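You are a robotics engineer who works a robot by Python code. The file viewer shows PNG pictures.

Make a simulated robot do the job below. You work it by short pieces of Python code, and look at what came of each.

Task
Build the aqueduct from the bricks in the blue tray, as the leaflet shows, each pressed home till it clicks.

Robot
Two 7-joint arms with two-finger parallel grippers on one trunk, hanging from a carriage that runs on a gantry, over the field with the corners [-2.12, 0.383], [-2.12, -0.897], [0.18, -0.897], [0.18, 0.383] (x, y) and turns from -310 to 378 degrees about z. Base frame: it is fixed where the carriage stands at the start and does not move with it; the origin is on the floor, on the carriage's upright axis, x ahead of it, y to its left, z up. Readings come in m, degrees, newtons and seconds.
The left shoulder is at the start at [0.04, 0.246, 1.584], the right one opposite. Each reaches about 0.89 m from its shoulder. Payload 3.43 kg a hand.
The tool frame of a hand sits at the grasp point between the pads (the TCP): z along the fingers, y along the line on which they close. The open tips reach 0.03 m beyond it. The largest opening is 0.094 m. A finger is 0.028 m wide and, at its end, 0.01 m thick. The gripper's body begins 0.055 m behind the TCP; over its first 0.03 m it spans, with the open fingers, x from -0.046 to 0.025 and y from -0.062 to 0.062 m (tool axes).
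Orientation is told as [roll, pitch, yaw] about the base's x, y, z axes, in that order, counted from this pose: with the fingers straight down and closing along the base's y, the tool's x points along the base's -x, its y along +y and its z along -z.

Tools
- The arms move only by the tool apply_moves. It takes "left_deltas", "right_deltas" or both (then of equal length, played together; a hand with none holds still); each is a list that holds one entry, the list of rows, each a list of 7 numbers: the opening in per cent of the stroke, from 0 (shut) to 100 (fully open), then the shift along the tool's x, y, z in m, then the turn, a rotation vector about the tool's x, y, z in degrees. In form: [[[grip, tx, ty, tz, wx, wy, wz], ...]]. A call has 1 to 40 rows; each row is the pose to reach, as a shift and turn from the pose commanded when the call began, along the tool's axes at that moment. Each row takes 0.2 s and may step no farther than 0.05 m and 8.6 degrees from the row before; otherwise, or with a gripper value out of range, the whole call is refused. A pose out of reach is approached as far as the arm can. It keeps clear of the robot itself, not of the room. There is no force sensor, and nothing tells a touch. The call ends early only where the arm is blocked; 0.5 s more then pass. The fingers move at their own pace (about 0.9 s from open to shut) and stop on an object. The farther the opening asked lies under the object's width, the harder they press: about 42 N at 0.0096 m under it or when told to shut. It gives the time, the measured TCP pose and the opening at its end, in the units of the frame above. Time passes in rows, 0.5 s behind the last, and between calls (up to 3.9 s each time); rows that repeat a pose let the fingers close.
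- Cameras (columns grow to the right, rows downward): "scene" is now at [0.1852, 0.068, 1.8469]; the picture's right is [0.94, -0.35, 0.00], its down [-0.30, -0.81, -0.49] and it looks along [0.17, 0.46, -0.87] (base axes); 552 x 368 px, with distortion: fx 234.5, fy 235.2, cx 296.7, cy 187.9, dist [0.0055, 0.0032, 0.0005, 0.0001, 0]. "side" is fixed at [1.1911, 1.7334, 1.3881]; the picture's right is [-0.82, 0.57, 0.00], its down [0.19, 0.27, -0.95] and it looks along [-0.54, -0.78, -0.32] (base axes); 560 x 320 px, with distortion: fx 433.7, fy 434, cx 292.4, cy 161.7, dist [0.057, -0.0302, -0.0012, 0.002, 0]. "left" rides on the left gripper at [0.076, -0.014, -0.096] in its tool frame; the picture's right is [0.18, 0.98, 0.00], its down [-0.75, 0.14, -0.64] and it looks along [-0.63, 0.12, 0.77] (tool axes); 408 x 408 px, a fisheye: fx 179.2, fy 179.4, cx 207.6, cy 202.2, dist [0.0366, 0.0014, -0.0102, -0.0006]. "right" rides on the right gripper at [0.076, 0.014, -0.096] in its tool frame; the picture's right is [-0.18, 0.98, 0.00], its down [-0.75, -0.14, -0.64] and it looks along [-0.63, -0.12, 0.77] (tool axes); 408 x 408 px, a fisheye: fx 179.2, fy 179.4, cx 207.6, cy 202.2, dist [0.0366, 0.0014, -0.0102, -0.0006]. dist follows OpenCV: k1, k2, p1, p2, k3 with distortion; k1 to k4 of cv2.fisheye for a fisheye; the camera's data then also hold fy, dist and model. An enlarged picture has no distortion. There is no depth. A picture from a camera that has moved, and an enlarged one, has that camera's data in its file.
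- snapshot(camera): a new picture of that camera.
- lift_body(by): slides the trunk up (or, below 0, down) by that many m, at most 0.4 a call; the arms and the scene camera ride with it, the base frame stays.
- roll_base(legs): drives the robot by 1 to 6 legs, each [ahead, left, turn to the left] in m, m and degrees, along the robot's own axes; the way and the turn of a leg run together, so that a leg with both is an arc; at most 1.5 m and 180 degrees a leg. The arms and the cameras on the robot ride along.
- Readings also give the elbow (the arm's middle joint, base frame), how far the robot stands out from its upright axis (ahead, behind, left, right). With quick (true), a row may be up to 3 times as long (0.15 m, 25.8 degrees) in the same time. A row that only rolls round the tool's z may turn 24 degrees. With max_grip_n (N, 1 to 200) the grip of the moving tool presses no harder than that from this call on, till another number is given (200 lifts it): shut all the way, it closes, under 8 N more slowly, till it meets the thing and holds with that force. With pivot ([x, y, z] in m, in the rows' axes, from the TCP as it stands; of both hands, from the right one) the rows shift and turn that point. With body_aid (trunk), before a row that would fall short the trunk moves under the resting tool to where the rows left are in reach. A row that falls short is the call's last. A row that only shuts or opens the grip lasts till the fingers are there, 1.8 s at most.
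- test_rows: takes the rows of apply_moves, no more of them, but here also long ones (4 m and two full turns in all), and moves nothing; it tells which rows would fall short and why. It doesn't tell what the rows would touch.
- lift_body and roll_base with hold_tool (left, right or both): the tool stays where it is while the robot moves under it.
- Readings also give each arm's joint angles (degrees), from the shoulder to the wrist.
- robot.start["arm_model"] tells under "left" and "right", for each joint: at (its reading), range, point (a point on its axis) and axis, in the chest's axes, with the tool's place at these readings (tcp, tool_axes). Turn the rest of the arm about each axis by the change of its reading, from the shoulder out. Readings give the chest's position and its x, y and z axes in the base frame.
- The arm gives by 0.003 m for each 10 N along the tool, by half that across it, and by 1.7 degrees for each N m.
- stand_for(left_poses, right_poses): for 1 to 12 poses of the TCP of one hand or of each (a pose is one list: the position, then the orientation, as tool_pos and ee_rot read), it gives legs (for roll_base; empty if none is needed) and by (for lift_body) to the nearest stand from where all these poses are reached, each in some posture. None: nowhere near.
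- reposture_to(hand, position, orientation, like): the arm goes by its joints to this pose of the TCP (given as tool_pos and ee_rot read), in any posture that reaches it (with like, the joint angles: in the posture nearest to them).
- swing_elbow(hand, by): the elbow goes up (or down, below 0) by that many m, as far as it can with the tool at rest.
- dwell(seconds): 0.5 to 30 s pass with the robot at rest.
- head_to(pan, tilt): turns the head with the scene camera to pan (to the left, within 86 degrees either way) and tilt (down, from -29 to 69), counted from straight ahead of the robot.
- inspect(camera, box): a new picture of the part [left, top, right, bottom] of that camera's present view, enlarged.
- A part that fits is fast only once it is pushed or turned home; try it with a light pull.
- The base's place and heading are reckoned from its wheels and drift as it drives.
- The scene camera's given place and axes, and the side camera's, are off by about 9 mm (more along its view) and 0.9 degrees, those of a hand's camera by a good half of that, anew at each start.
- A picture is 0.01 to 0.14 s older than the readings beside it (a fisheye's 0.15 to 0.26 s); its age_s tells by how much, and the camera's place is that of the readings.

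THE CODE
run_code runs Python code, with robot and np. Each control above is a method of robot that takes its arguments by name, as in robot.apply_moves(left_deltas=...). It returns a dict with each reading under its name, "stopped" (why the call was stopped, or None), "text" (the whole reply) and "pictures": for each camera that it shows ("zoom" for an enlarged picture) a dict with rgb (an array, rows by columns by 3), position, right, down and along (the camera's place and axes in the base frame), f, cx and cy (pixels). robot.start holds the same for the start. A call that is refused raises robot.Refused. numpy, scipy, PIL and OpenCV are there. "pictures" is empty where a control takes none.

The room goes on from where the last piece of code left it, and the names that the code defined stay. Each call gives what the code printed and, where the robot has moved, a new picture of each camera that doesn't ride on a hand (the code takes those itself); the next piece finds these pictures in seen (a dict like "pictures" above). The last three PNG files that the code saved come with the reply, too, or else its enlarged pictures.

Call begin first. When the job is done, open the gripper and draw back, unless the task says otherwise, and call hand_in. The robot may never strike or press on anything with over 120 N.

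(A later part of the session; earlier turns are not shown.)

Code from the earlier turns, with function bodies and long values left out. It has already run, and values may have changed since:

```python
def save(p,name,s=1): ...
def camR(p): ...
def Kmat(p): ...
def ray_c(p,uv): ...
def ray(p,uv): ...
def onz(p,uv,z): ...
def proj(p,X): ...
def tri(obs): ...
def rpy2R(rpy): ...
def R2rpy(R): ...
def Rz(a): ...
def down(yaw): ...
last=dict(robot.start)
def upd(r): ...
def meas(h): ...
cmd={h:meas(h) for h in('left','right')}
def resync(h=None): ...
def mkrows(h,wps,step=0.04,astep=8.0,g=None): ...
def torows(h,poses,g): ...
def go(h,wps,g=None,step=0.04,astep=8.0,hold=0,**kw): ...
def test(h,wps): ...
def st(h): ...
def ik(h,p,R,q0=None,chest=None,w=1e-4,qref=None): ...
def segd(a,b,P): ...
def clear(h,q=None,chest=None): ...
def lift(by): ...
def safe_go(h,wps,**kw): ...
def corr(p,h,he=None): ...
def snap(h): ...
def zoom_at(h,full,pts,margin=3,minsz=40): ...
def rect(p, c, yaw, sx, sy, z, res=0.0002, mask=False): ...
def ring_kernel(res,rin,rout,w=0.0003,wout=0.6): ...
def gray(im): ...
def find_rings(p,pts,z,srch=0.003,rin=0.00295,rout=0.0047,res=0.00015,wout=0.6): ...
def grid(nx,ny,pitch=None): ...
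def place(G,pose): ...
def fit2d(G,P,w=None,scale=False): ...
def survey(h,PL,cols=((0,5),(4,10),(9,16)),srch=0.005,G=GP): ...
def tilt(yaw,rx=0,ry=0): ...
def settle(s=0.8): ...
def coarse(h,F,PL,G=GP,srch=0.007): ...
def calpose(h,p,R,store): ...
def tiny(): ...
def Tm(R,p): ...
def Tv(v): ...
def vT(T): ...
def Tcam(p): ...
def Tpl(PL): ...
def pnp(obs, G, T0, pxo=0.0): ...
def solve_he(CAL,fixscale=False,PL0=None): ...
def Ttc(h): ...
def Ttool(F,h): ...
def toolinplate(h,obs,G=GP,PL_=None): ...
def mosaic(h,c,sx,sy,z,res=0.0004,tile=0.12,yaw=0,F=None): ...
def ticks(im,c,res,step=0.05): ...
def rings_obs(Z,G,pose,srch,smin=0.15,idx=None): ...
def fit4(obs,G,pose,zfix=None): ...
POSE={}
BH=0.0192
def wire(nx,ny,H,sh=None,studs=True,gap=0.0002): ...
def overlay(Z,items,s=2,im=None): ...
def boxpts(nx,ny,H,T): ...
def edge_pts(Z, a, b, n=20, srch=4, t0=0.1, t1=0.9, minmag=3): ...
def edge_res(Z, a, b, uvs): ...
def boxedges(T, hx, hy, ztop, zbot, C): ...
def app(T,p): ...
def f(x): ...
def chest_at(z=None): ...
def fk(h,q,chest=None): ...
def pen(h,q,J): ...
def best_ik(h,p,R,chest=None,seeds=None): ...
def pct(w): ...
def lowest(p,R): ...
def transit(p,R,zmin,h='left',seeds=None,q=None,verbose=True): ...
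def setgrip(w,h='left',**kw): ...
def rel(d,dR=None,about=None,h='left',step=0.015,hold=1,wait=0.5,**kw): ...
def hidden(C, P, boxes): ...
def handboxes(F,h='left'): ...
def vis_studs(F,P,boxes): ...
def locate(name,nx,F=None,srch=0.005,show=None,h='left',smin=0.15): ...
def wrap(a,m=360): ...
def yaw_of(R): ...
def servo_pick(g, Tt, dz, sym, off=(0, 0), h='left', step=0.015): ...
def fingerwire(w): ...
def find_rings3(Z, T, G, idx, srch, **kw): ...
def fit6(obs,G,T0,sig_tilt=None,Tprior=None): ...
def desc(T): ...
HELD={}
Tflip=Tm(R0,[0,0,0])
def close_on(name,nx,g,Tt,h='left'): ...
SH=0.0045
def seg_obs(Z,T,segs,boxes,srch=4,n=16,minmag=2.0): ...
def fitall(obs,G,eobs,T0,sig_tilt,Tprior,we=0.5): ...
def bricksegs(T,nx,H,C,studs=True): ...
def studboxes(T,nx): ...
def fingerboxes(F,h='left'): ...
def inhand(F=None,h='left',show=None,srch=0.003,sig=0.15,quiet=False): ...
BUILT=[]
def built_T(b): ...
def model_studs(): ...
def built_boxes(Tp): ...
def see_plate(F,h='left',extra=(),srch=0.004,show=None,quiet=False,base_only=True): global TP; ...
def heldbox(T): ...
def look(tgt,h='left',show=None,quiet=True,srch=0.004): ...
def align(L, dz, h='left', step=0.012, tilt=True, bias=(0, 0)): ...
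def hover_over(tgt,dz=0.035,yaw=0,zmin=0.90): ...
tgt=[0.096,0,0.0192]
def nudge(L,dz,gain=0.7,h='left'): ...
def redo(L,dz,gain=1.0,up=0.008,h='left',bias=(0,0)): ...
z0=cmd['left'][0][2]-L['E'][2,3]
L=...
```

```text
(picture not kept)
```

```python
rel([0,0,z0-0.001-cmd['left'][0][2]],step=0.002)
setgrip(0.044);settle(0.5)
BUILT.append(dict(name='G2',nx=2,x=0.096,y=0,z=0.0192,H=BH))
def check_built(names=None,F=None,h='left',show=None):
    F=F or snap(h);Tp=see_plate(F,h,quiet=False);out={}
    for b in BUILT:
        if (names and b['name'] not in names) or b['name'][0]=='L': continue
        G=grid(b['nx'],2);T=Tp@built_T(b)
        idx=vis_studs(F,app(T,G)+[0,0,0.0001],fingerboxes(F,h)[:1]+handboxes(F,h)+built_boxes(Tp))
        if len(idx)<3: continue
        Z=zoom_at(h,F,boxpts(b['nx'],2,b['H'],T),margin=5)
        for it in range(2):
            obs=[o for o in find_rings3(Z,T,G,idx,0.004 if it==0 else 0.001) if o['s']>0.12]
            if len(obs)<3: break
            T,e=fit6(obs,G,T,0.02 if b['nx']==2 else 1.0,Tp)
        else:
            E=np.linalg.inv(Tp@built_T(b))@T;out[b['name']]=E
            print('  ',b['name'],'off seat',desc(E),'n',len(obs),'e %.2f'%e.max(),'in tool',np.round((Tflip@np.linalg.inv(Ttool(F,h))@T)[:3,3]*1000,2))
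            if show: save(overlay(Z,[(wire(b['nx'],2,b['H'],gap=0.0003),Tp@built_T(b),(255,0,0))],2),show)
    return out
check_built(show='a.png')
rel([0,0,0.02],step=0.007);check_built()
rel([0,0,0.04],step=0.02);check_built(show='b.png');
```

```text
plate mm [526.84 349.27 850.54] deg [ 0.14 -0.07 -0.02] n 36 / 36 rms 0.038
   G2 off seat mm [ 0.17 -0.   -0.04] deg [-0.   -0.    0.02] n 4 e 0.05 in tool [  0.28   0.12 -14.56]
plate mm [526.62 349.12 850.45] deg [0.06 0.   0.04] n 40 / 40 rms 0.039
   G2 off seat mm [ 0.02 -0.03  0.28] deg [-0.   -0.    0.05] n 4 e 0.06 in tool [  0.45  -0.7  -34.36]
plate mm [526.79 348.57 849.77] deg [0.04 0.02 0.07] n 45 / 51 rms 0.064
   G2 off seat mm [ 0.19  0.02 -0.24] deg [-0.    0.    0.11] n 4 e 0.01 in tool [  1.2   -0.35 -74.54]
at 153 s; pictures: scene, side, a.png, b.png
```

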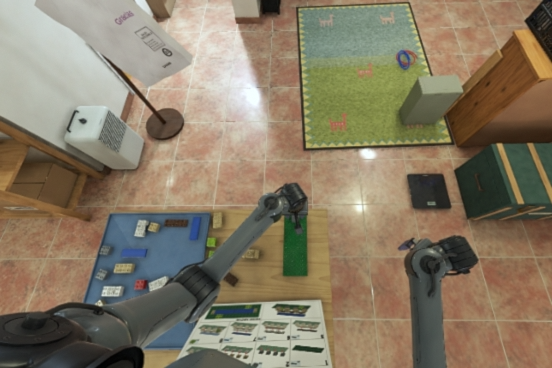

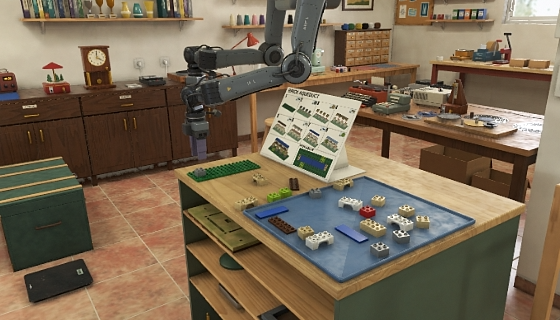

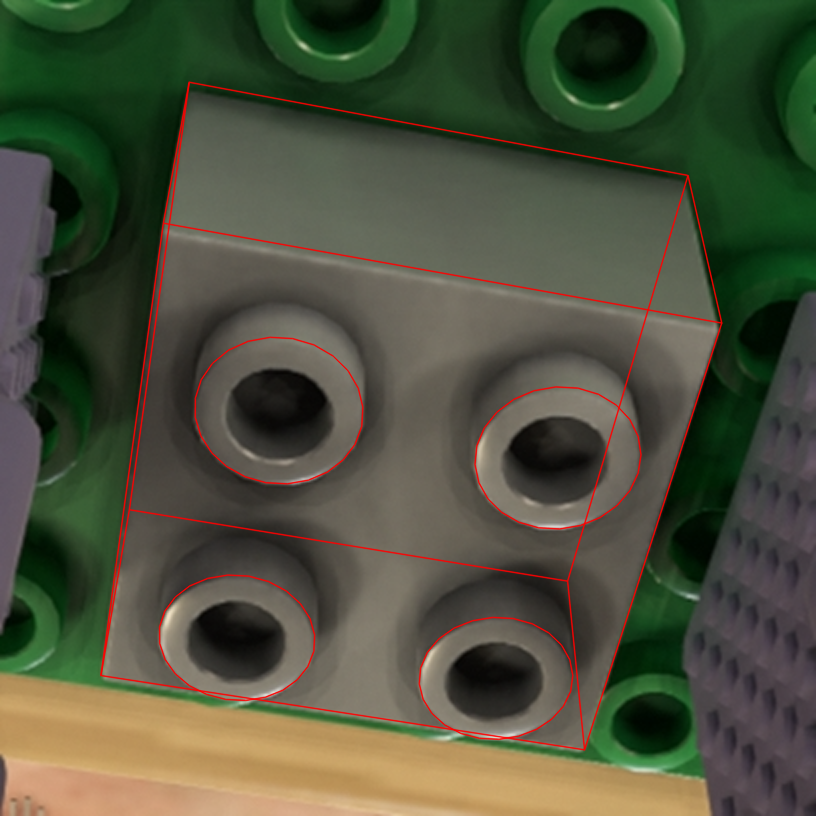

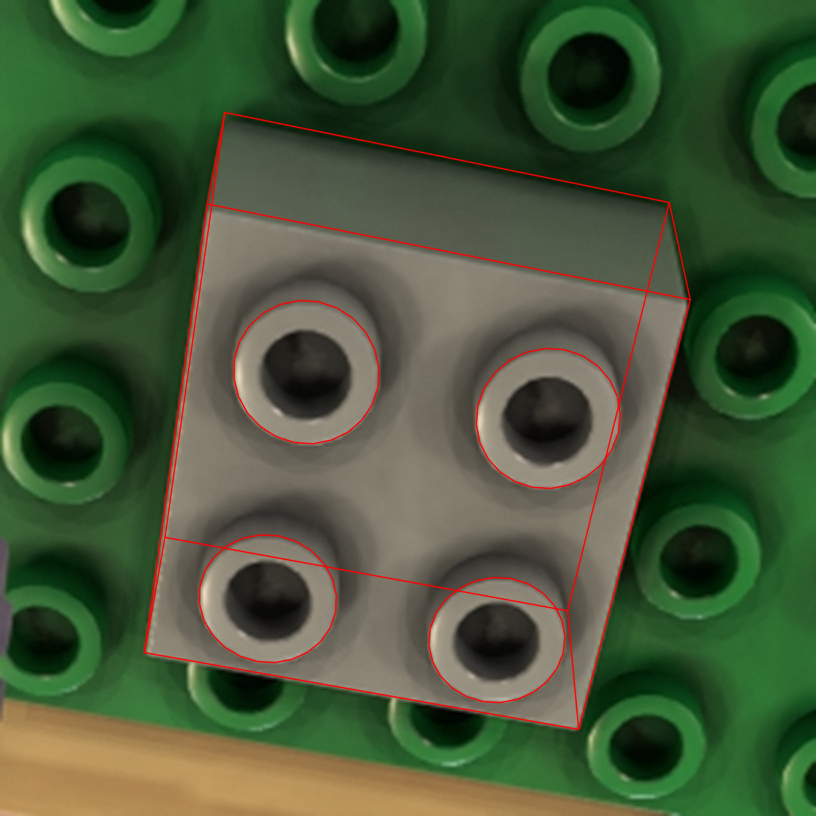

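```python
GAP=0.00056
def bricksegs(T,nx,H,C,studs=True):
    hx,hy=nx*0.008-GAP/2,0.016-GAP/2;zt=-SH if studs else 0.
    E=boxedges(T,hx,hy,zt,zt-H+0.0001,C);c=app(np.linalg.inv(T),np.array(C));sx=np.sign(c[0])
    if H>0.01: E+=[(('vert',s),np.array([sx*hx,s*hy,zt]),np.array([sx*hx,s*hy,zt-H])) for s in(1,-1)]
    return E
def goto_pick(name,nx,yaw,w=0.044,z=0.96,zmin=0.90,show='pick.png',srch=0.005):
    if abs(last['left_width']-w)>0.0025: setgrip(w)
    transit(np.r_[POSE[name][:2],z],down(yaw),zmin)
    return locate(name,nx,show=show,srch=srch)
def grab(name,nx,g,Tt,dz=0.0144,off=(0,0),up=0.09):
    sym=90 if nx==2 else 180
    servo_pick(g,Tt,0.037,sym,off);g,Tt,F=locate(name,nx,srch=0.003)
    servo_pick(g,Tt,dz,sym,off,step=0.008);g,Tt,F=locate(name,nx,srch=0.003)
    close_on(name,nx,g,Tt);print('before ',desc(Tflip@HELD['T']),'w',last['left_width'])
    if not 0.028<last['left_width']<0.033: raise RuntimeError('grip width')
    rel([0,0,0.012],step=0.004,wait=0,hold=0);rel([0,0,up-0.012],step=0.025)
    inhand(show='held.png')
def trunk_to(z):
    d=z-last['chest position'][2]
    if abs(d)>0.01: lift(round(d,3));settle(0.5);resync()
TP=Tm(Rz(0.04),[0.5267,0.349,0.8505])
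rel([0,0,0.02])
g,Tt,F=goto_pick('G1',2,68,srch=0.006);save(F,'l.png',2)
```

```text
transit q [-46   8  34 107 -57 -55 119] cost 0.7 lowest 0.877 leaflet 0.089
Traceback (most recent call last):
  File "code39", line 25, in <module>
    g,Tt,F=goto_pick('G1',2,68,srch=0.006);save(F,'l.png',2)
           ~~~~~~~~~^^^^^^^^^^^^^^^^^^^^^^
  File "code39", line 10, in goto_pick
    transit(np.r_[POSE[name][:2],z],down(yaw),zmin)
    ~~~~~~~^^^^^^^^^^^^^^^^^^^^^^^^^^^^^^^^^^^^^^^^
  File "code28", line 12, in transit
    if c>8 or lo<zmin or cl<0.025: raise RuntimeError('unsafe transit')
                                   ^^^^^^^^^^^^^^^^^^^^^^^^^^^^^^^^^^^^
RuntimeError: unsafe transit
at 154 s; pictures: scene, side
```

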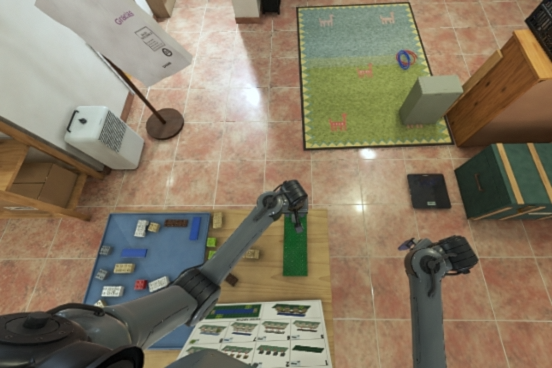

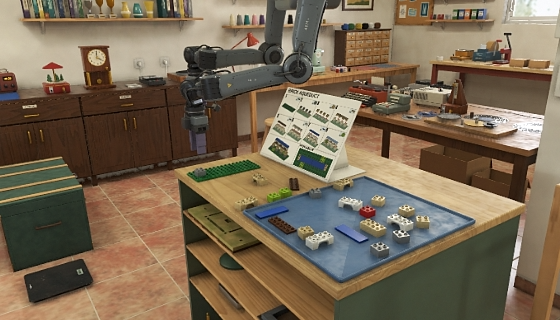

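```python
def path_ok(h,q0,q1,zmin):
    path=[q0+(q1-q0)*t for t in np.linspace(0,1,15)]
    lo=min(lowest(*fk(h,x)[:2]) for x in path);cl=min(min(clear(h,x).values()) for x in path)
    return lo>=zmin and cl>=0.03,lo,cl
def split(h,q0,q1,zmin,depth=0):
    ok,lo,cl=path_ok(h,q0,q1,zmin)
    if ok: return [(q1,lo,cl)]
    if depth>=2: raise RuntimeError('unsafe transit lo %.3f cl %.3f'%(lo,cl))
    qm=(q0+q1)/2;p,R,_=fk(h,qm);p[2]=(fk(h,q0)[0][2]+fk(h,q1)[0][2])/2+0.005
    qm,e,_=ik(h,p,down(yaw_of(R)),q0=qm)
    if e>0.002 or qm[1]<-4: 
        qm,c=best_ik(h,p,down(yaw_of(R)),seeds=[qm])
        if c>8: raise RuntimeError('no via')
    return split(h,q0,qm,zmin,depth+1)+split(h,qm,q1,zmin,depth+1)
def transit(p,R,zmin,h='left',seeds=None,q=None):
    p=np.array(p,float);c=0
    if q is None: q,c=best_ik(h,p,R,seeds=seeds)
    if c>8: raise RuntimeError('bad posture %s %.1f'%(np.round(q),c))
    segs=split(h,np.array(last[h+'_joint angles'],float),q,zmin)
    for i,(qi,lo,cl) in enumerate(segs):
        pi,Ri=(p,R) if i==len(segs)-1 else fk(h,qi)[:2]
        r=upd(robot.reposture_to(hand=h,position=[float(x) for x in pi],orientation=[float(x) for x in R2rpy(Ri)],like=[float(x) for x in qi]))
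        print('transit',np.round(pi,3),'q',np.round(last[h+'_joint angles']).astype(int),'want',np.round(qi).astype(int),'lowest %.3f leaflet %.3f'%(lo,cl))
        if r.get('stopped'): print(r['text']);resync(h);raise RuntimeError('stopped')
    settle(0.6);resync(h)
trunk_to(1.59)
g,Tt,F=goto_pick('G1',2,68,srch=0.006);save(F,'l.png',2)
```

```text
transit [0.521 0.536 0.982] q [-24   4   7 104 -34 -78  86] want [-24   5   7 103 -37 -78  90] lowest 0.945 leaflet 0.115
transit [0.406 0.748 0.96 ] q [-45   8  31 102 -48 -53 113] want [-45  10  30 102 -49 -52 115] lowest 0.923 leaflet 0.115
G1 pose [  0.408    0.7419   0.867  -21.6643] n 4 rms 0.004 in tool mm [ 3.99 -3.7  92.48]
at 160 s; pictures: scene, side, pick.png, l.png
```

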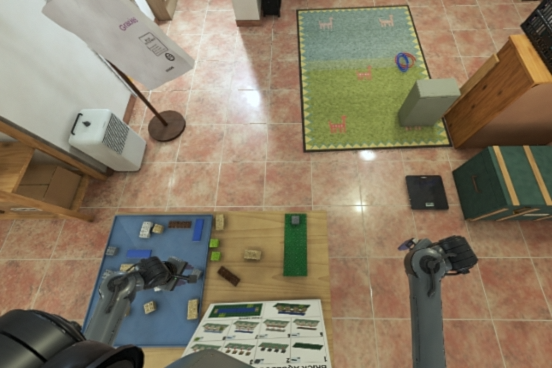

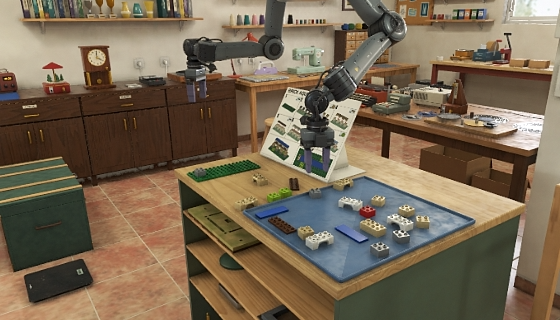

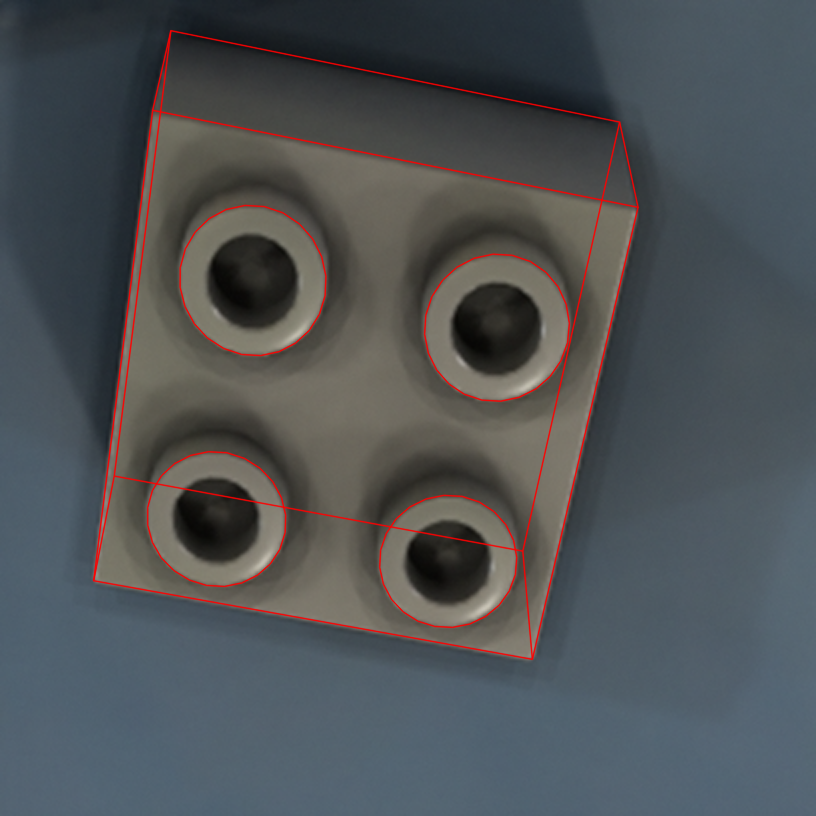

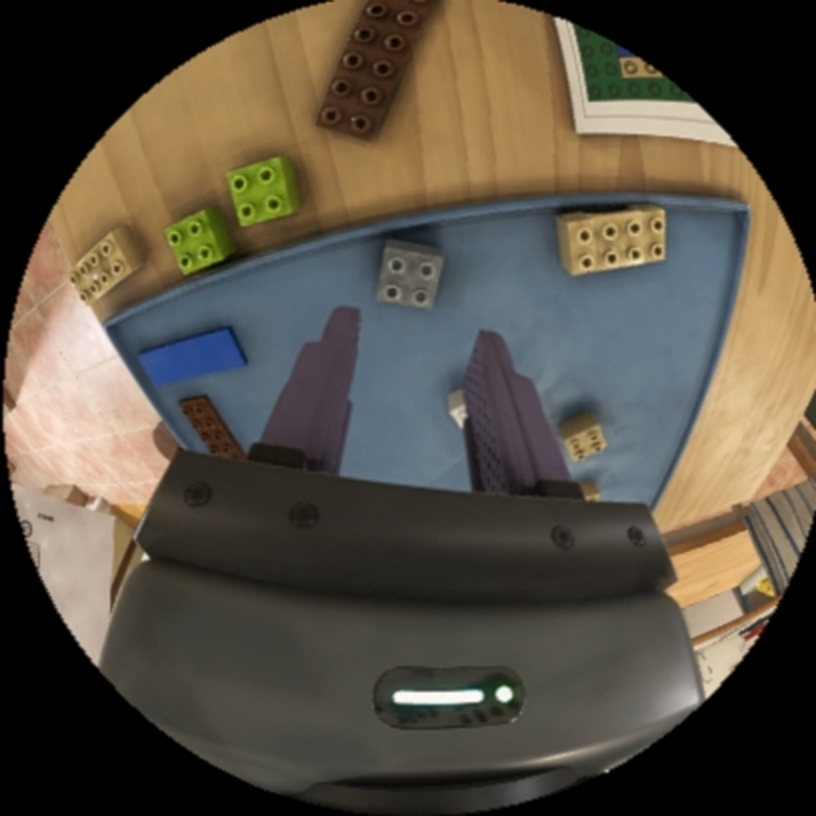

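```python
print(F['position'])
c=[0.37,0.73];im,tl,_=mosaic('left',c,0.24,0.10,0.867,res=0.0002,tile=0.08,F=F);save(ticks(im,c,0.0002,0.02),'m1.png')
z=robot.inspect(camera='side',box=[300,168,393,221]);save(z['pictures']['zoom'],'z1.png',2)
```

```text
[0.3924 0.6745 1.0527]
at 160 s; pictures: m1.png, z1.png
```

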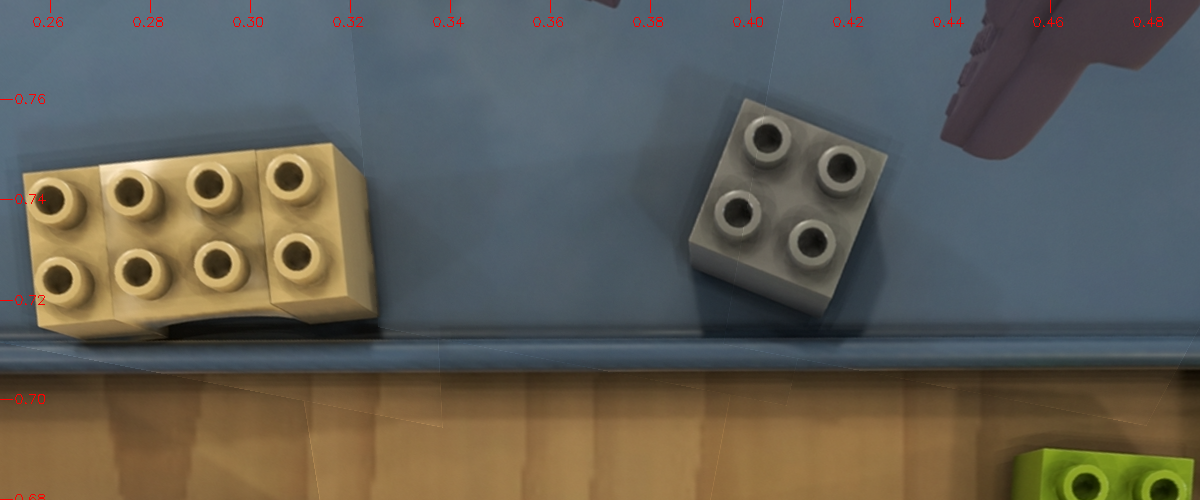

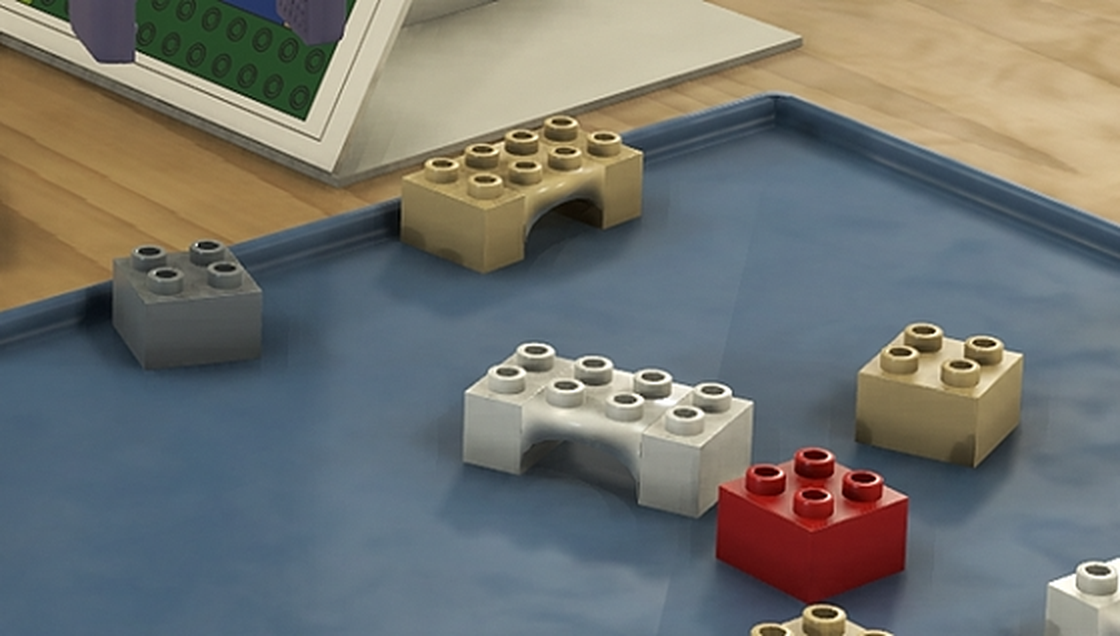

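```python
POSE['A3']=np.array([0.2845,0.734,0.867,5.3])
setgrip(0.040)
grab('G1',2,g,Tt,dz=0.015,off=(-0.001,0))
tgt=[0.032,0,0.0192]
hover_over(tgt,0.08)
L=look(tgt,show='a.png',quiet=False)
```

```text
G1 pose [  0.407    0.7416   0.8681 -21.6087] n 4 rms 0.034 in tool mm [ 0.38  0.56 35.9 ]
G1 pose [  0.4075   0.7423   0.868  -21.6572] n 4 rms 0.057 in tool mm [ 1.49 -0.37 14.65]
before  mm [ -1.49  -0.37 -14.65] deg [ 0.28  0.27 -0.1 ] w 0.0305
in hand mm [ -1.74   0.19 -14.78] deg [ 0.28  0.17 -0.33] rings [0.1  0.11 0.07 0.1 ] edges [0.02, 0.24, 0.0, 0.01, 0.04] w 0.0303
transit [0.502 0.527 0.974] q [-26   7   1 104 -28 -76  87] want [-26   7   2 104 -29 -76  88] lowest 0.929 leaflet 0.118
transit [0.56  0.349 0.964] q [ -2   3 -23  83 -12 -80  56] want [ -2   3 -23  83 -12 -80  55] lowest 0.929 leaflet 0.116
in hand mm [ -1.88   0.12 -14.62] deg [ 0.31  0.12 -0.19] rings [0.11 0.04 0.12 0.16] edges [-0.05, 0.25, 0.03, -0.06, 0.06] w 0.0303
plate mm [526.22 349.87 850.88] deg [-0.02  0.09  0.11] n 57 / 59 rms 0.042
brick-seat mm [-0.46 -0.9  80.01] deg [0.4  0.07 0.17] | hand [ -1.88   0.12 -14.62] | cmd z 0.9645 read-cmd [-0.1 -0.3  0.1] | plate [526.2 349.9 850.9] 0.11
at 172 s; pictures: scene, side, held.png, a.png, p_a.png
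```

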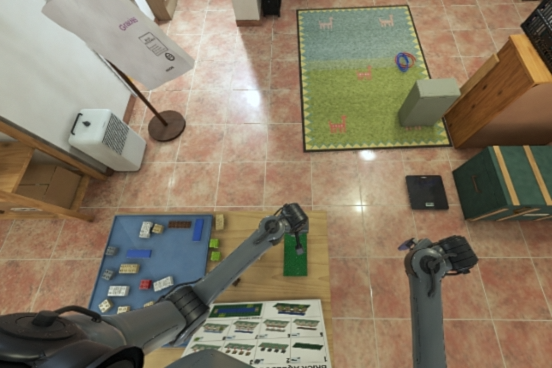

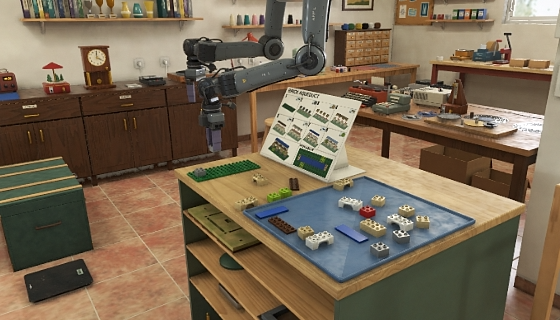

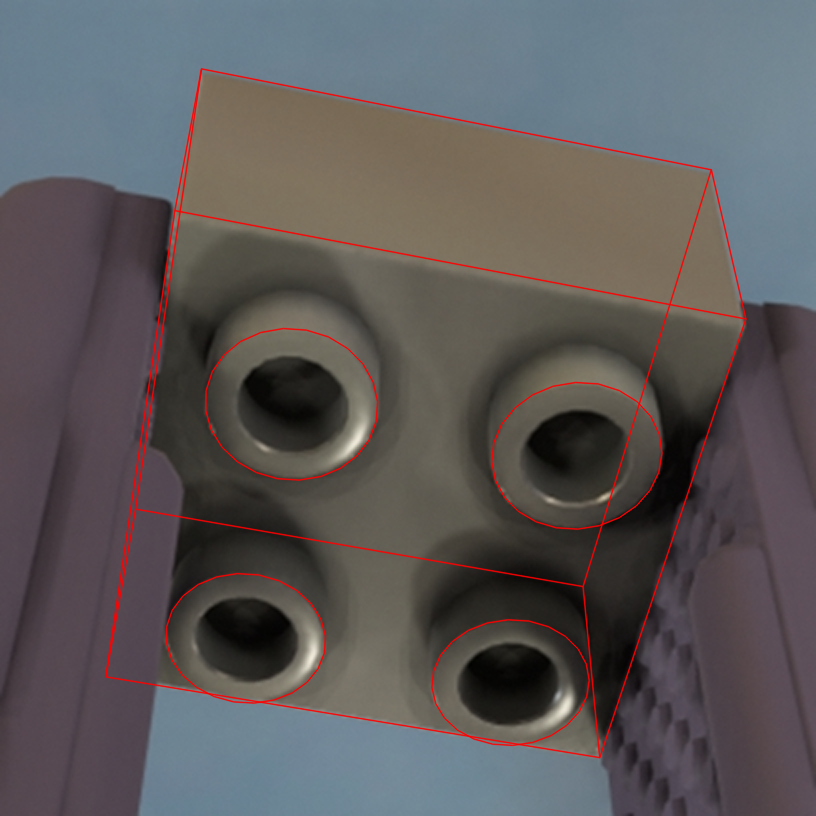

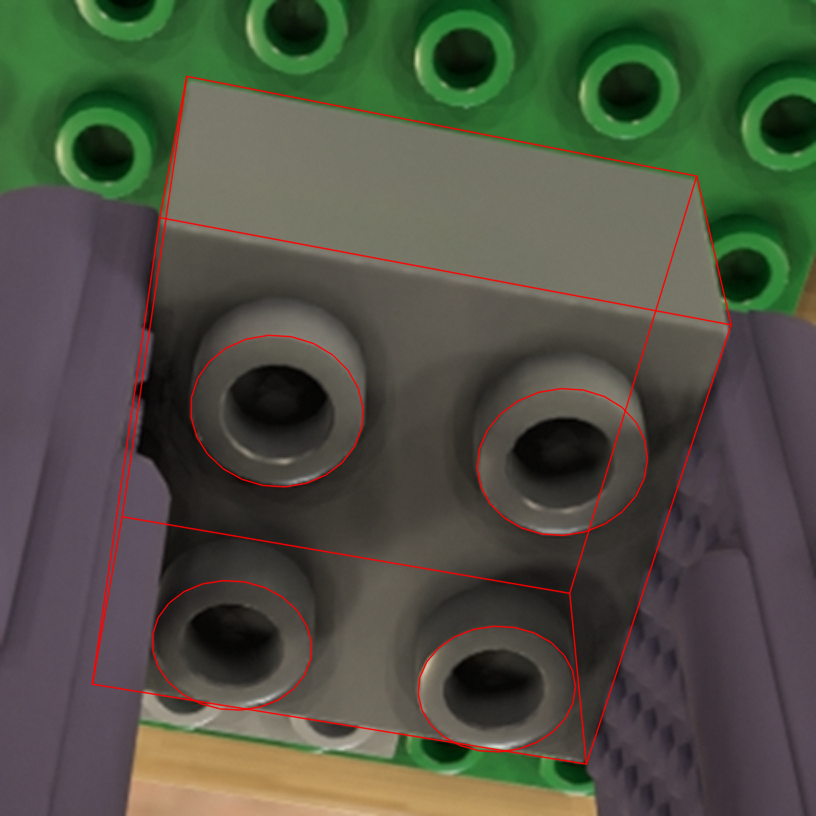

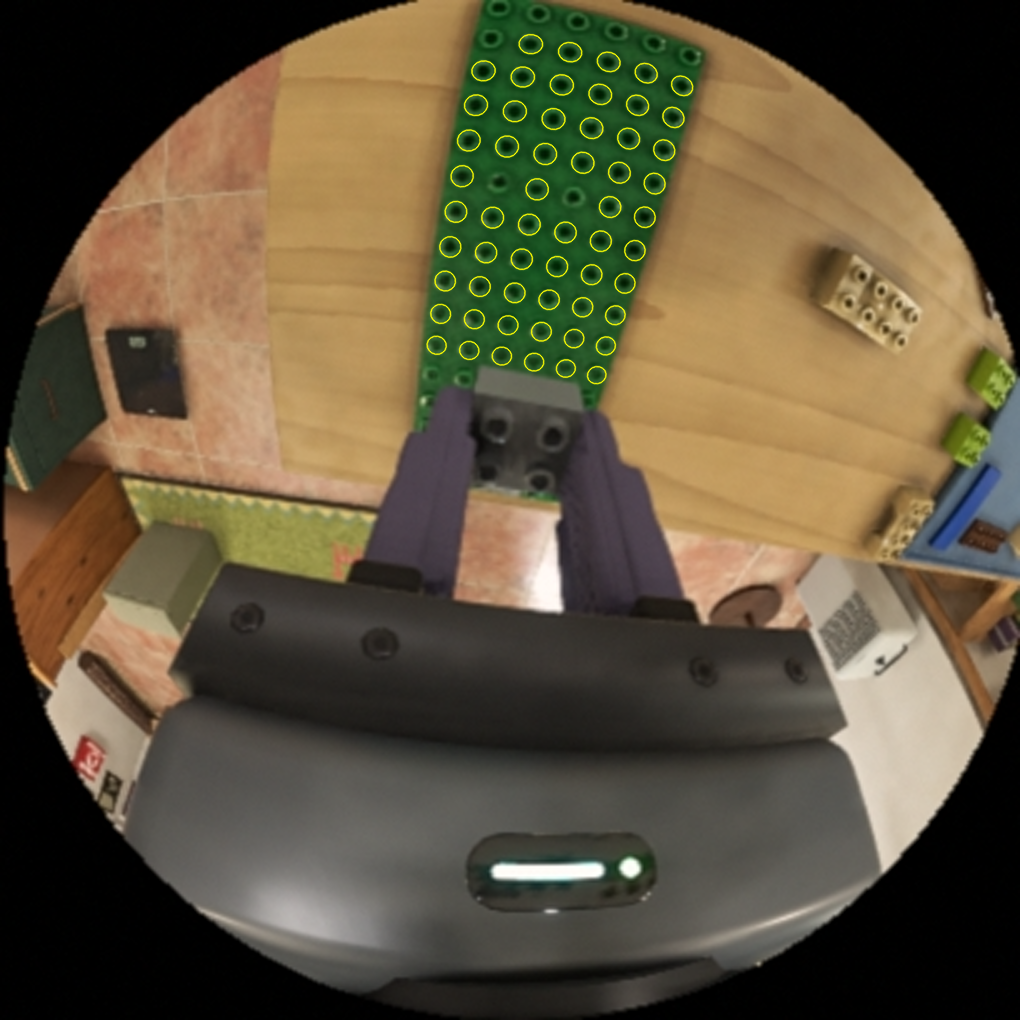

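```python
def blend(F,h='left',show=None,quiet=True):
    # in-hand pose: the well-lit pre-grasp fit for x and z unless the picture shows a slip
    Tb,_=inhand(F,h,show=show,quiet=quiet,srch=0.002)
    T=HELD['T'].copy();d=T[:3,3]-HELD['T0'][:3,3]
    if HELD['nx']==2 and abs(d[0])<0.0009 and abs(d[2])<0.0009:
        T[0,3]-=0.65*d[0];T[2,3]-=0.65*d[2]
    return Ttool(F,h)@T
def look(tgt,h='left',show=None,quiet=True,srch=0.004):
    F=snap(h);Tb=blend(F,h,show,quiet)
    Tp=see_plate(F,h,heldbox(Tb),quiet=quiet,srch=srch,show=('p_'+show if show else None))
    Tg=Tp@Tm(np.eye(3),tgt)
    E=np.linalg.inv(Tg)@Tb
    k=round(np.degrees(np.arctan2(E[1,0],E[0,0]))/90);E=E@Tm(Rz(-90*k),[0,0,0]);Tg=Tg@Tm(Rz(90*k),[0,0,0])
    Tt=Ttool(F,h)
    print('brick-seat',desc(E),'| hand',np.round((Tflip@HELD['T'])[:3,3]*1000,1),'| give',np.round(((Tt[:3,3]+meas(h)[0])/2-cmd[h][0])*1000,1),'| plate',np.round(Tp[:3,3]*1000,1),round(np.degrees(np.arctan2(Tp[1,0],Tp[0,0])),2))
    return dict(F=F,Tb=Tb,Tp=Tp,Tg=Tg,E=E,Tt=Tt,give=((Tt[:3,3]+meas(h)[0])/2-cmd[h][0]))
def laterr(L):
    E=L['E'];return np.hypot(E[0,3],E[1,3])+abs(np.arctan2(E[1,0],E[0,0]))*(HELD['nx']-1)*0.008*0.7
def centre(L,tgt,tol=0.00042,dz=0.0062,n=6):
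    if L['E'][2,3]>0.02:
        align(L,0.016,tilt=HELD['nx']>2);L=look(tgt)
    for i in range(n):
        redo(L,dz,gain=1.0 if laterr(L)>0.0012 else 0.7);L=look(tgt)
        if laterr(L)<tol: break
    return L
def press(L,tgt,fmax=40,extra=0.003,first=0.0015,stepz=0.003):
    # returns the last look; the force is judged from the arm's give (0.3 mm per N)
    rel([0,0,first-L['E'][2,3]],step=0.002);L=look(tgt)
    if L['E'][2,3]>0.0037 and laterr(L)>0.0007: print('rests on the studs, off centre');return L,False
    while L['E'][2,3]>0.0006:
        if L['give'][2]/0.0003+stepz/0.0003>fmax+5: print('not home at %.0f N'%(L['give'][2]/0.0003));return L,False
        rel([0,0,-stepz],step=0.002);L=look(tgt)
    rel([0,0,-extra],step=0.002);L=look(tgt);print('home, pressed with about %.0f N'%(L['give'][2]/0.0003))
    return L,True
def release(L,tgt,up=0.06,w=0.044):
    rel([0,0,L['give'][2]-0.0008],step=0.003,wait=0.5)
    setgrip(w);settle(0.5)
    BUILT.append(dict(name=HELD['name'],nx=HELD['nx'],x=tgt[0],y=tgt[1],z=tgt[2],H=HELD['H']))
    rel([0,0,0.022],step=0.007);r=check_built([HELD['name']],show='done.png')
    rel([0,0,up-0.022],step=0.02,wait=0);return r
L=centre(L,tgt)
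L,ok=press(L,tgt)
if ok: release(L,tgt,up=0.08)
```

```text
brick-seat mm [-0.08  0.77 15.52] deg [0.35 0.11 0.24] | hand [ -1.9   0.1 -14.6] | give [-0.4  0.4 -0.7] | plate [526.4 349.3 850.7] 0.13
   redo [ 0.06 -0.55 -9.32] -0.17
brick-seat mm [-0.33  0.    7.03] deg [ 0.32  0.09 -0.23] | hand [ -1.9   0.1 -14.6] | give [-0.6 -0.4  0. ] | plate [525.8 349.8 850.3] -0.02
brick-seat mm [ 0.45 -0.15  3.35] deg [ 0.28  0.11 -0.06] | hand [ -1.9   0.1 -14.5] | give [ 0.7 -1.6  2.4] | plate [527.8 347.7 851. ] -0.18
brick-seat mm [ 0.48 -0.11  2.14] deg [ 0.21  0.16 -0.06] | hand [ -1.9   0.1 -14.6] | give [ 0.7 -0.7  3.6] | plate [525.6 348.4 850.7] 0.03
brick-seat mm [ 0.46 -0.12  0.41] deg [ 0.31  0.03 -0.04] | hand [ -1.9   0.1 -14.6] | give [ 0.5 -1.2  4.9] | plate [526.7 348.7 849.8] -0.12
brick-seat mm [ 0.44 -0.1   0.4 ] deg [ 0.18 -0.   -0.06] | hand [ -1.9   0.1 -14.6] | give [ 0.8 -1.3  7.8] | plate [527.  348.5 849.8] -0.11
home, pressed with about 26 N
plate mm [526.42 348.42 851.12] deg [-0.03 -0.01 -0.  ] n 47 / 47 rms 0.046
   G1 off seat mm [ 0.24 -0.05  0.22] deg [-0.   -0.   -0.25] n 4 e 0.02 in tool [ -1.63   0.83 -35.83]
at 187 s; pictures: scene, side, done.png
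```

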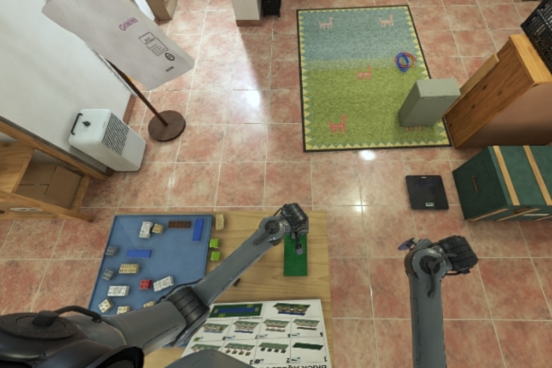

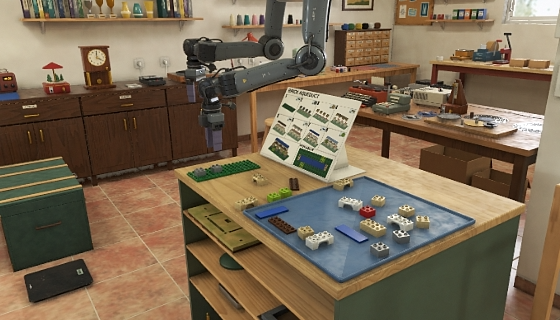

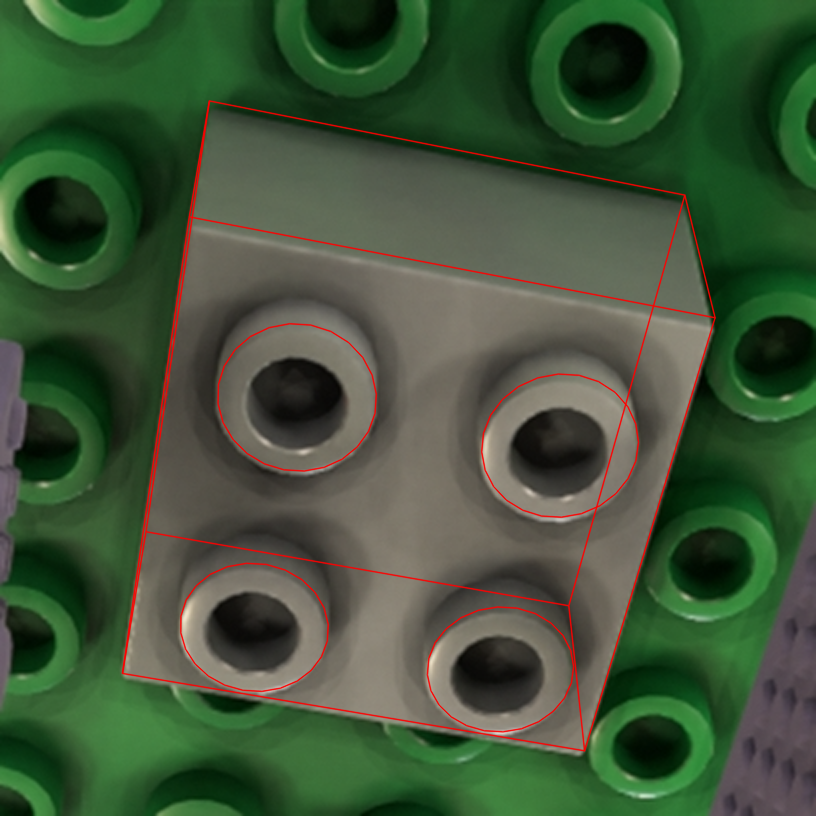

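```python
def goto_pick(name,nx,yaw,w=0.044,z=0.96,zmin=0.90,show='pick.png',srch=0.005,cz=None,seeds=None):
    if abs(last['left_width']-w)>0.0025: setgrip(w)
    d=0 if cz is None else cz-last['chest position'][2]
    if d>0.01: trunk_to(cz);d=0
    transit(np.r_[POSE[name][:2],z-d],down(yaw),zmin,seeds=seeds)
    if d<-0.01: trunk_to(cz)
    return locate(name,nx,show=show,srch=srch)
g,Tt,F=goto_pick('G4',2,82.5,w=0.040,cz=1.47,z=0.95);save(F,'l.png',2);st('left');print(clear('left'),clear('right'))
c=[0.46,1.10];im,tl,_=mosaic('left',c,0.16,0.10,0.853,res=0.0002,tile=0.08,F=F);save(ticks(im,c,0.0002,0.02),'m1.png')
```

```text
transit [0.497 1.104 1.069] q [  0  28  90  60  -5 -88  18] want [  1  28  89  60   0 -88  14] lowest 0.916 leaflet 0.159
G4 pose [ 0.4976  1.1048  0.8676 -7.6308] n 4 rms 0.005 in tool mm [-1.23 -0.39 82.7 ]
left pos [0.4966 1.1034 0.9497] rpy [-0.1  0.1 82.6] err mm [0. 0. 0.] w 0.0404 q [0.6, 27.9, 89.0, 59.9, -0.2, -87.8, 14.1] elb [0.3666, 0.7661, 1.1817]
{'up': np.float64(0.181), 'fore': np.float64(0.181), 'wrist': np.float64(0.392), 'hand': np.float64(0.414), 'cam': np.float64(0.395)} {'up': np.float64(0.087), 'fore': np.float64(0.087), 'wrist': np.float64(0.247), 'hand': np.float64(0.27), 'cam': np.float64(0.245)}
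at 195 s; pictures: scene, side, pick.png, l.png, m1.png
```

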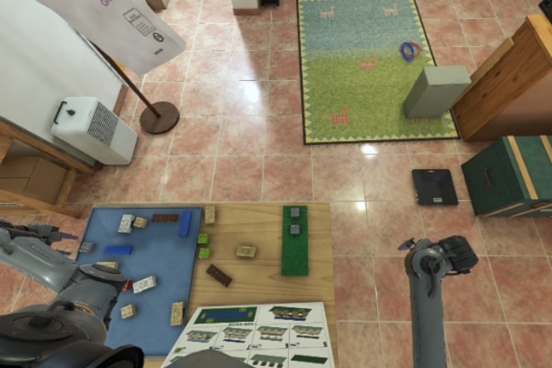

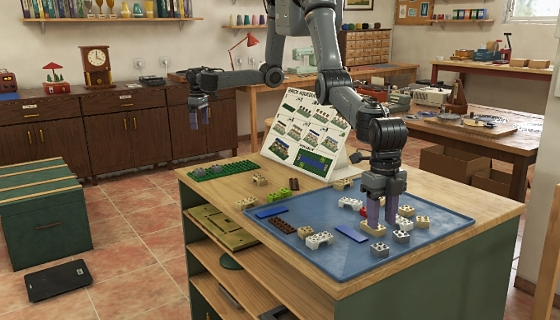

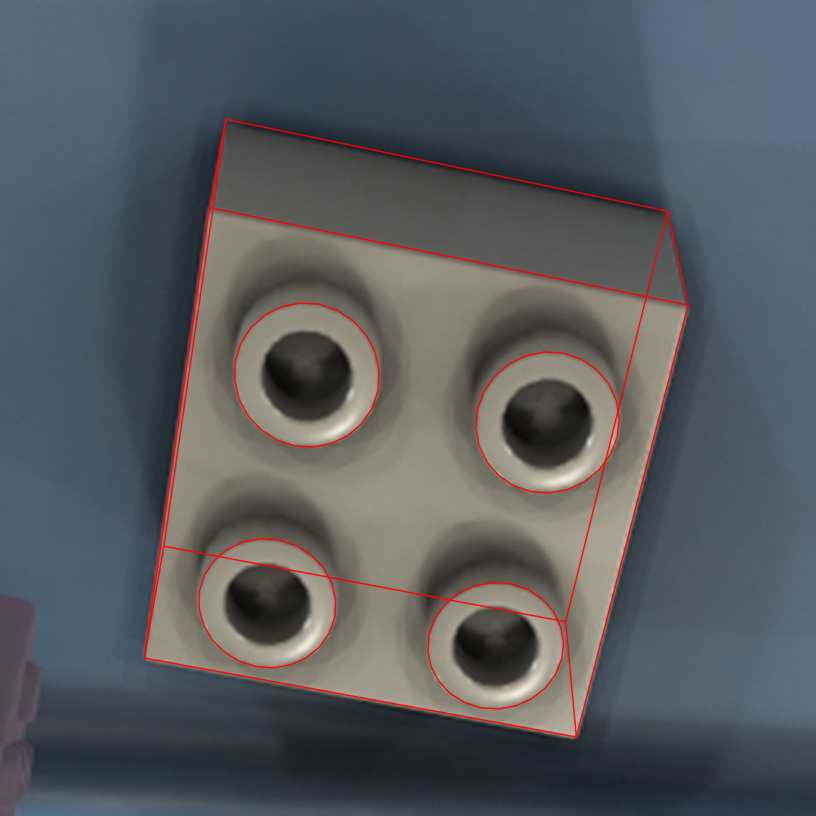

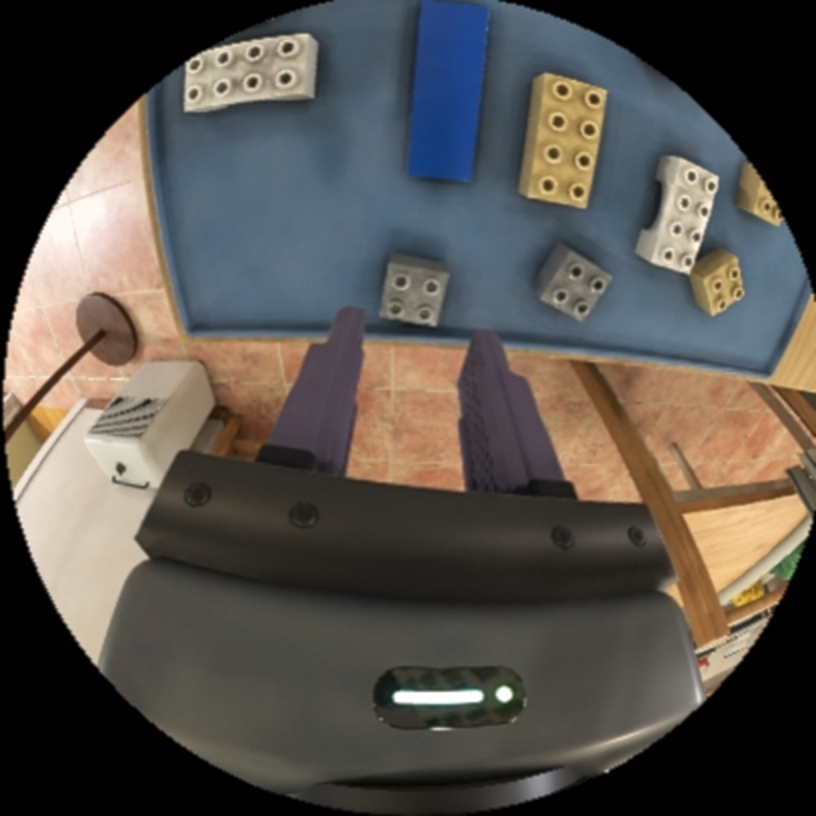

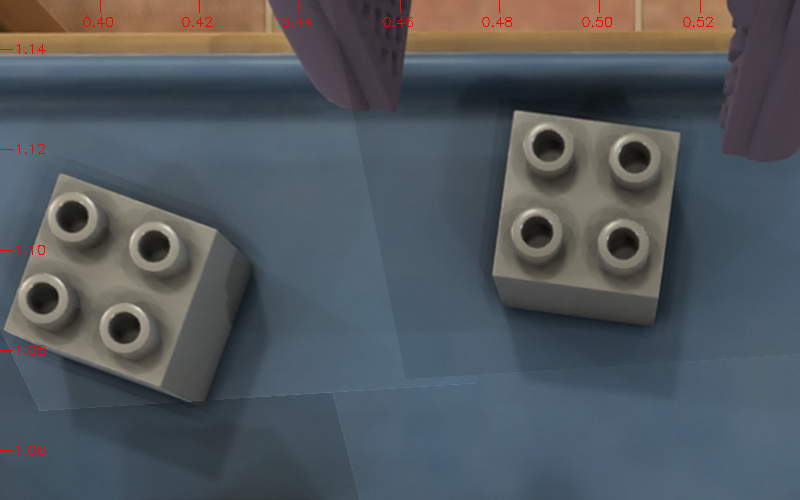

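```python
def put(tgt,hov=0.08,zmin=0.90,up=0.08,fmax=40,yaw=0):
    trunk_to(1.59);hover_over(tgt,hov,yaw=yaw,zmin=zmin)
    L=look(tgt,srch=0.005)
    for k in range(3):
        L=centre(L,tgt);L,ok=press(L,tgt,fmax=fmax)
        if ok: release(L,tgt,up=up);return True
        rel([0,0,L['give'][2]+0.0065-L['E'][2,3]],step=0.003);L=look(tgt)
    return False
grab('G4',2,g,Tt,dz=0.0148,up=0.06)
print(put([-0.032,0,0.0192]))
```

```text
G4 pose [ 0.4978  1.104   0.8682 -7.6307] n 4 rms 0.034 in tool mm [ 0.34 -0.22 35.28]
G4 pose [ 0.498   1.1043  0.8677 -7.5984] n 4 rms 0.048 in tool mm [-0.38 -0.29 16.36]
before  mm [  0.38  -0.29 -16.36] deg [ 0.1  -0.05 -0.16] w 0.0302
in hand mm [  1.23   0.29 -16.7 ] deg [-0.2  -0.21  0.06] rings [0.2  0.22 0.03 0.06] edges [-0.01, 0.16, -0.01, 0.05, 0.2] w 0.0301
transit [0.493 0.348 0.967] q [-10   5 -31  91   5 -80  47] want [ -9   6 -31  91   0 -80  51] lowest 0.913 leaflet 0.133
brick-seat mm [-0.72 -0.95 80.62] deg [-0.22 -0.39 -0.14] | hand [  1.3   0.2 -16.8] | give [-0.5 -0.5 -0.1] | plate [525.4 349.1 850.2] -0.03
brick-seat mm [-0.66 -0.78 16.4 ] deg [-0.2  -0.57 -0.11] | hand [  1.1   0.2 -16.5] | give [-0.1 -0.9 -0.1] | plate [525.4 350.  850.5] -0.03
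   redo [  0.45   0.55 -10.2 ] 0.08
brick-seat mm [ 0.42 -0.07  6.66] deg [ 0.07 -0.71  0.28] | hand [  1.    0.2 -16.2] | give [ 0.1 -1.3  0.5] | plate [525.8 349.  851. ] -0.04
   redo [-0.3   0.05 -0.46] -0.19
brick-seat mm [-0.43  0.38  6.03] deg [ 0.1  -0.7   0.28] | hand [  1.    0.2 -16.2] | give [ 0.2 -1.4  0.1] | plate [525.9 348.6 850.5] 0.04
   redo [ 0.3  -0.27  0.17] -0.2
brick-seat mm [-0.51  0.37  6.1 ] deg [ 0.15 -0.69 -0.22] | hand [  1.    0.2 -16.2] | give [-0.2 -0.8 -0.5] | plate [525.9 349.1 849.5] 0.04
   redo [ 0.35 -0.26  0.1 ] 0.15
brick-seat mm [-0.75 -0.45  5.99] deg [ 0.09 -0.74 -0.22] | hand [  0.9   0.2 -16.2] | give [-0.2 -0.4  0. ] | plate [526.9 350.5 850.6] 0.07
   redo [0.52 0.32 0.21] 0.15
brick-seat mm [0.35 0.28 6.21] deg [ 0.11 -0.68  0.32] | hand [  1.    0.2 -16.2] | give [-0.4 -0.4  0.4] | plate [525.9 349.8 850.8] -0.03
   redo [-0.24 -0.19 -0.01] -0.23
brick-seat mm [ 0.44 -0.05  6.29] deg [ 0.08 -0.72  0.35] | hand [  0.9   0.2 -16.2] | give [ 0.  -0.6  0.5] | plate [526.  349.7 850.8] -0.04
brick-seat mm [0.57 0.11 4.39] deg [ 0.18 -0.41  0.28] | hand [  0.9   0.2 -16.1] | give [ 0.8 -0.3  2.9] | plate [526.5 349.  849.9] 0.01
brick-seat mm [0.68 0.1  4.34] deg [ 0.17 -0.2   0.25] | hand [  0.9   0.2 -16.1] | give [ 0.6 -0.7  6.3] | plate [525.8 348.4 850.8] -0.02
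brick-seat mm [0.88 0.01 4.3 ] deg [0.19 0.13 0.08] | hand [  0.9   0.2 -16.1] | give [ 0.2 -1.2  8.8] | plate [525.8 348.8 850.2] -0.05
brick-seat mm [ 0.89 -0.03  4.22] deg [0.22 0.17 0.15] | hand [  0.9   0.2 -16.1] | give [ 0.3 -1.3 11.8] | plate [525.8 348.8 850.2] -0.02
not home at 39 N
brick-seat mm [0.47 0.27 6.81] deg [ 0.18 -0.51  0.27] | hand [  0.9   0.2 -16.1] | give [ 1.1 -0.8 -0.2] | plate [526.8 348.5 850.3] -0.12
   redo [-0.33 -0.19 -0.61] -0.19
brick-seat mm [-0.4  -0.26  6.4 ] deg [ 0.22 -0.46 -0.25] | hand [  0.9   0.2 -16.1] | give [ 0.7 -1.1  0.6] | plate [527.1 349.5 849.9] 0.06
   redo [ 0.28  0.18 -0.21] 0.17
brick-seat mm [0.12 0.59 5.33] deg [ 0.15 -0.52  0.26] | hand [  0.9   0.2 -16.1] | give [ 0.1 -0.9 -0.2] | plate [525.9 348.2 851.3] 0.02
   redo [-0.08 -0.42  0.87] -0.18
brick-seat mm [-0.16 -0.33  6.51] deg [ 0.14 -0.52 -0.22] | hand [  0.9   0.2 -16.1] | give [ 0.2 -1.4  0.7] | plate [527.  348.4 852.2] 0.02
brick-seat mm [ 0.04 -0.05  3.49] deg [ 0.13 -0.36 -0.07] | hand [  1.    0.2 -14.6] | give [-0.4 -0.3  0.3] | plate [526.1 349.7 850.5] -0.08
brick-seat mm [ 0.18 -0.09  2.88] deg [ 0.19 -0.29 -0.08] | hand [  1.1   0.1 -14.8] | give [-0.1 -0.6  3. ] | plate [526.3 349.4 850.5] -0.1
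brick-seat mm [ 0.22 -0.08  0.16] deg [ 0.14 -0.34 -0.11] | hand [  1.2   0.1 -14.9] | give [-0.  -1.2  3.3] | plate [526.2 348.6 851.1] -0.05
brick-seat mm [ 0.21 -0.07 -0.05] deg [ 0.12 -0.4  -0.12] | hand [  1.2   0.2 -14.9] | give [ 0.2 -1.4  6. ] | plate [526.5 348.4 851.1] -0.06
home, pressed with about 20 N
plate mm [529.29 348.6  849.25] deg [ 0.06 -0.   -0.08] n 34 / 34 rms 0.040
   G4 off seat mm [ 0.06 -0.09  0.15] deg [-0.   -0.   -0.18] n 4 e 0.04 in tool [  2.34   0.06 -36.49]
True
at 249 s; pictures: scene, side, held.png, done.png
```

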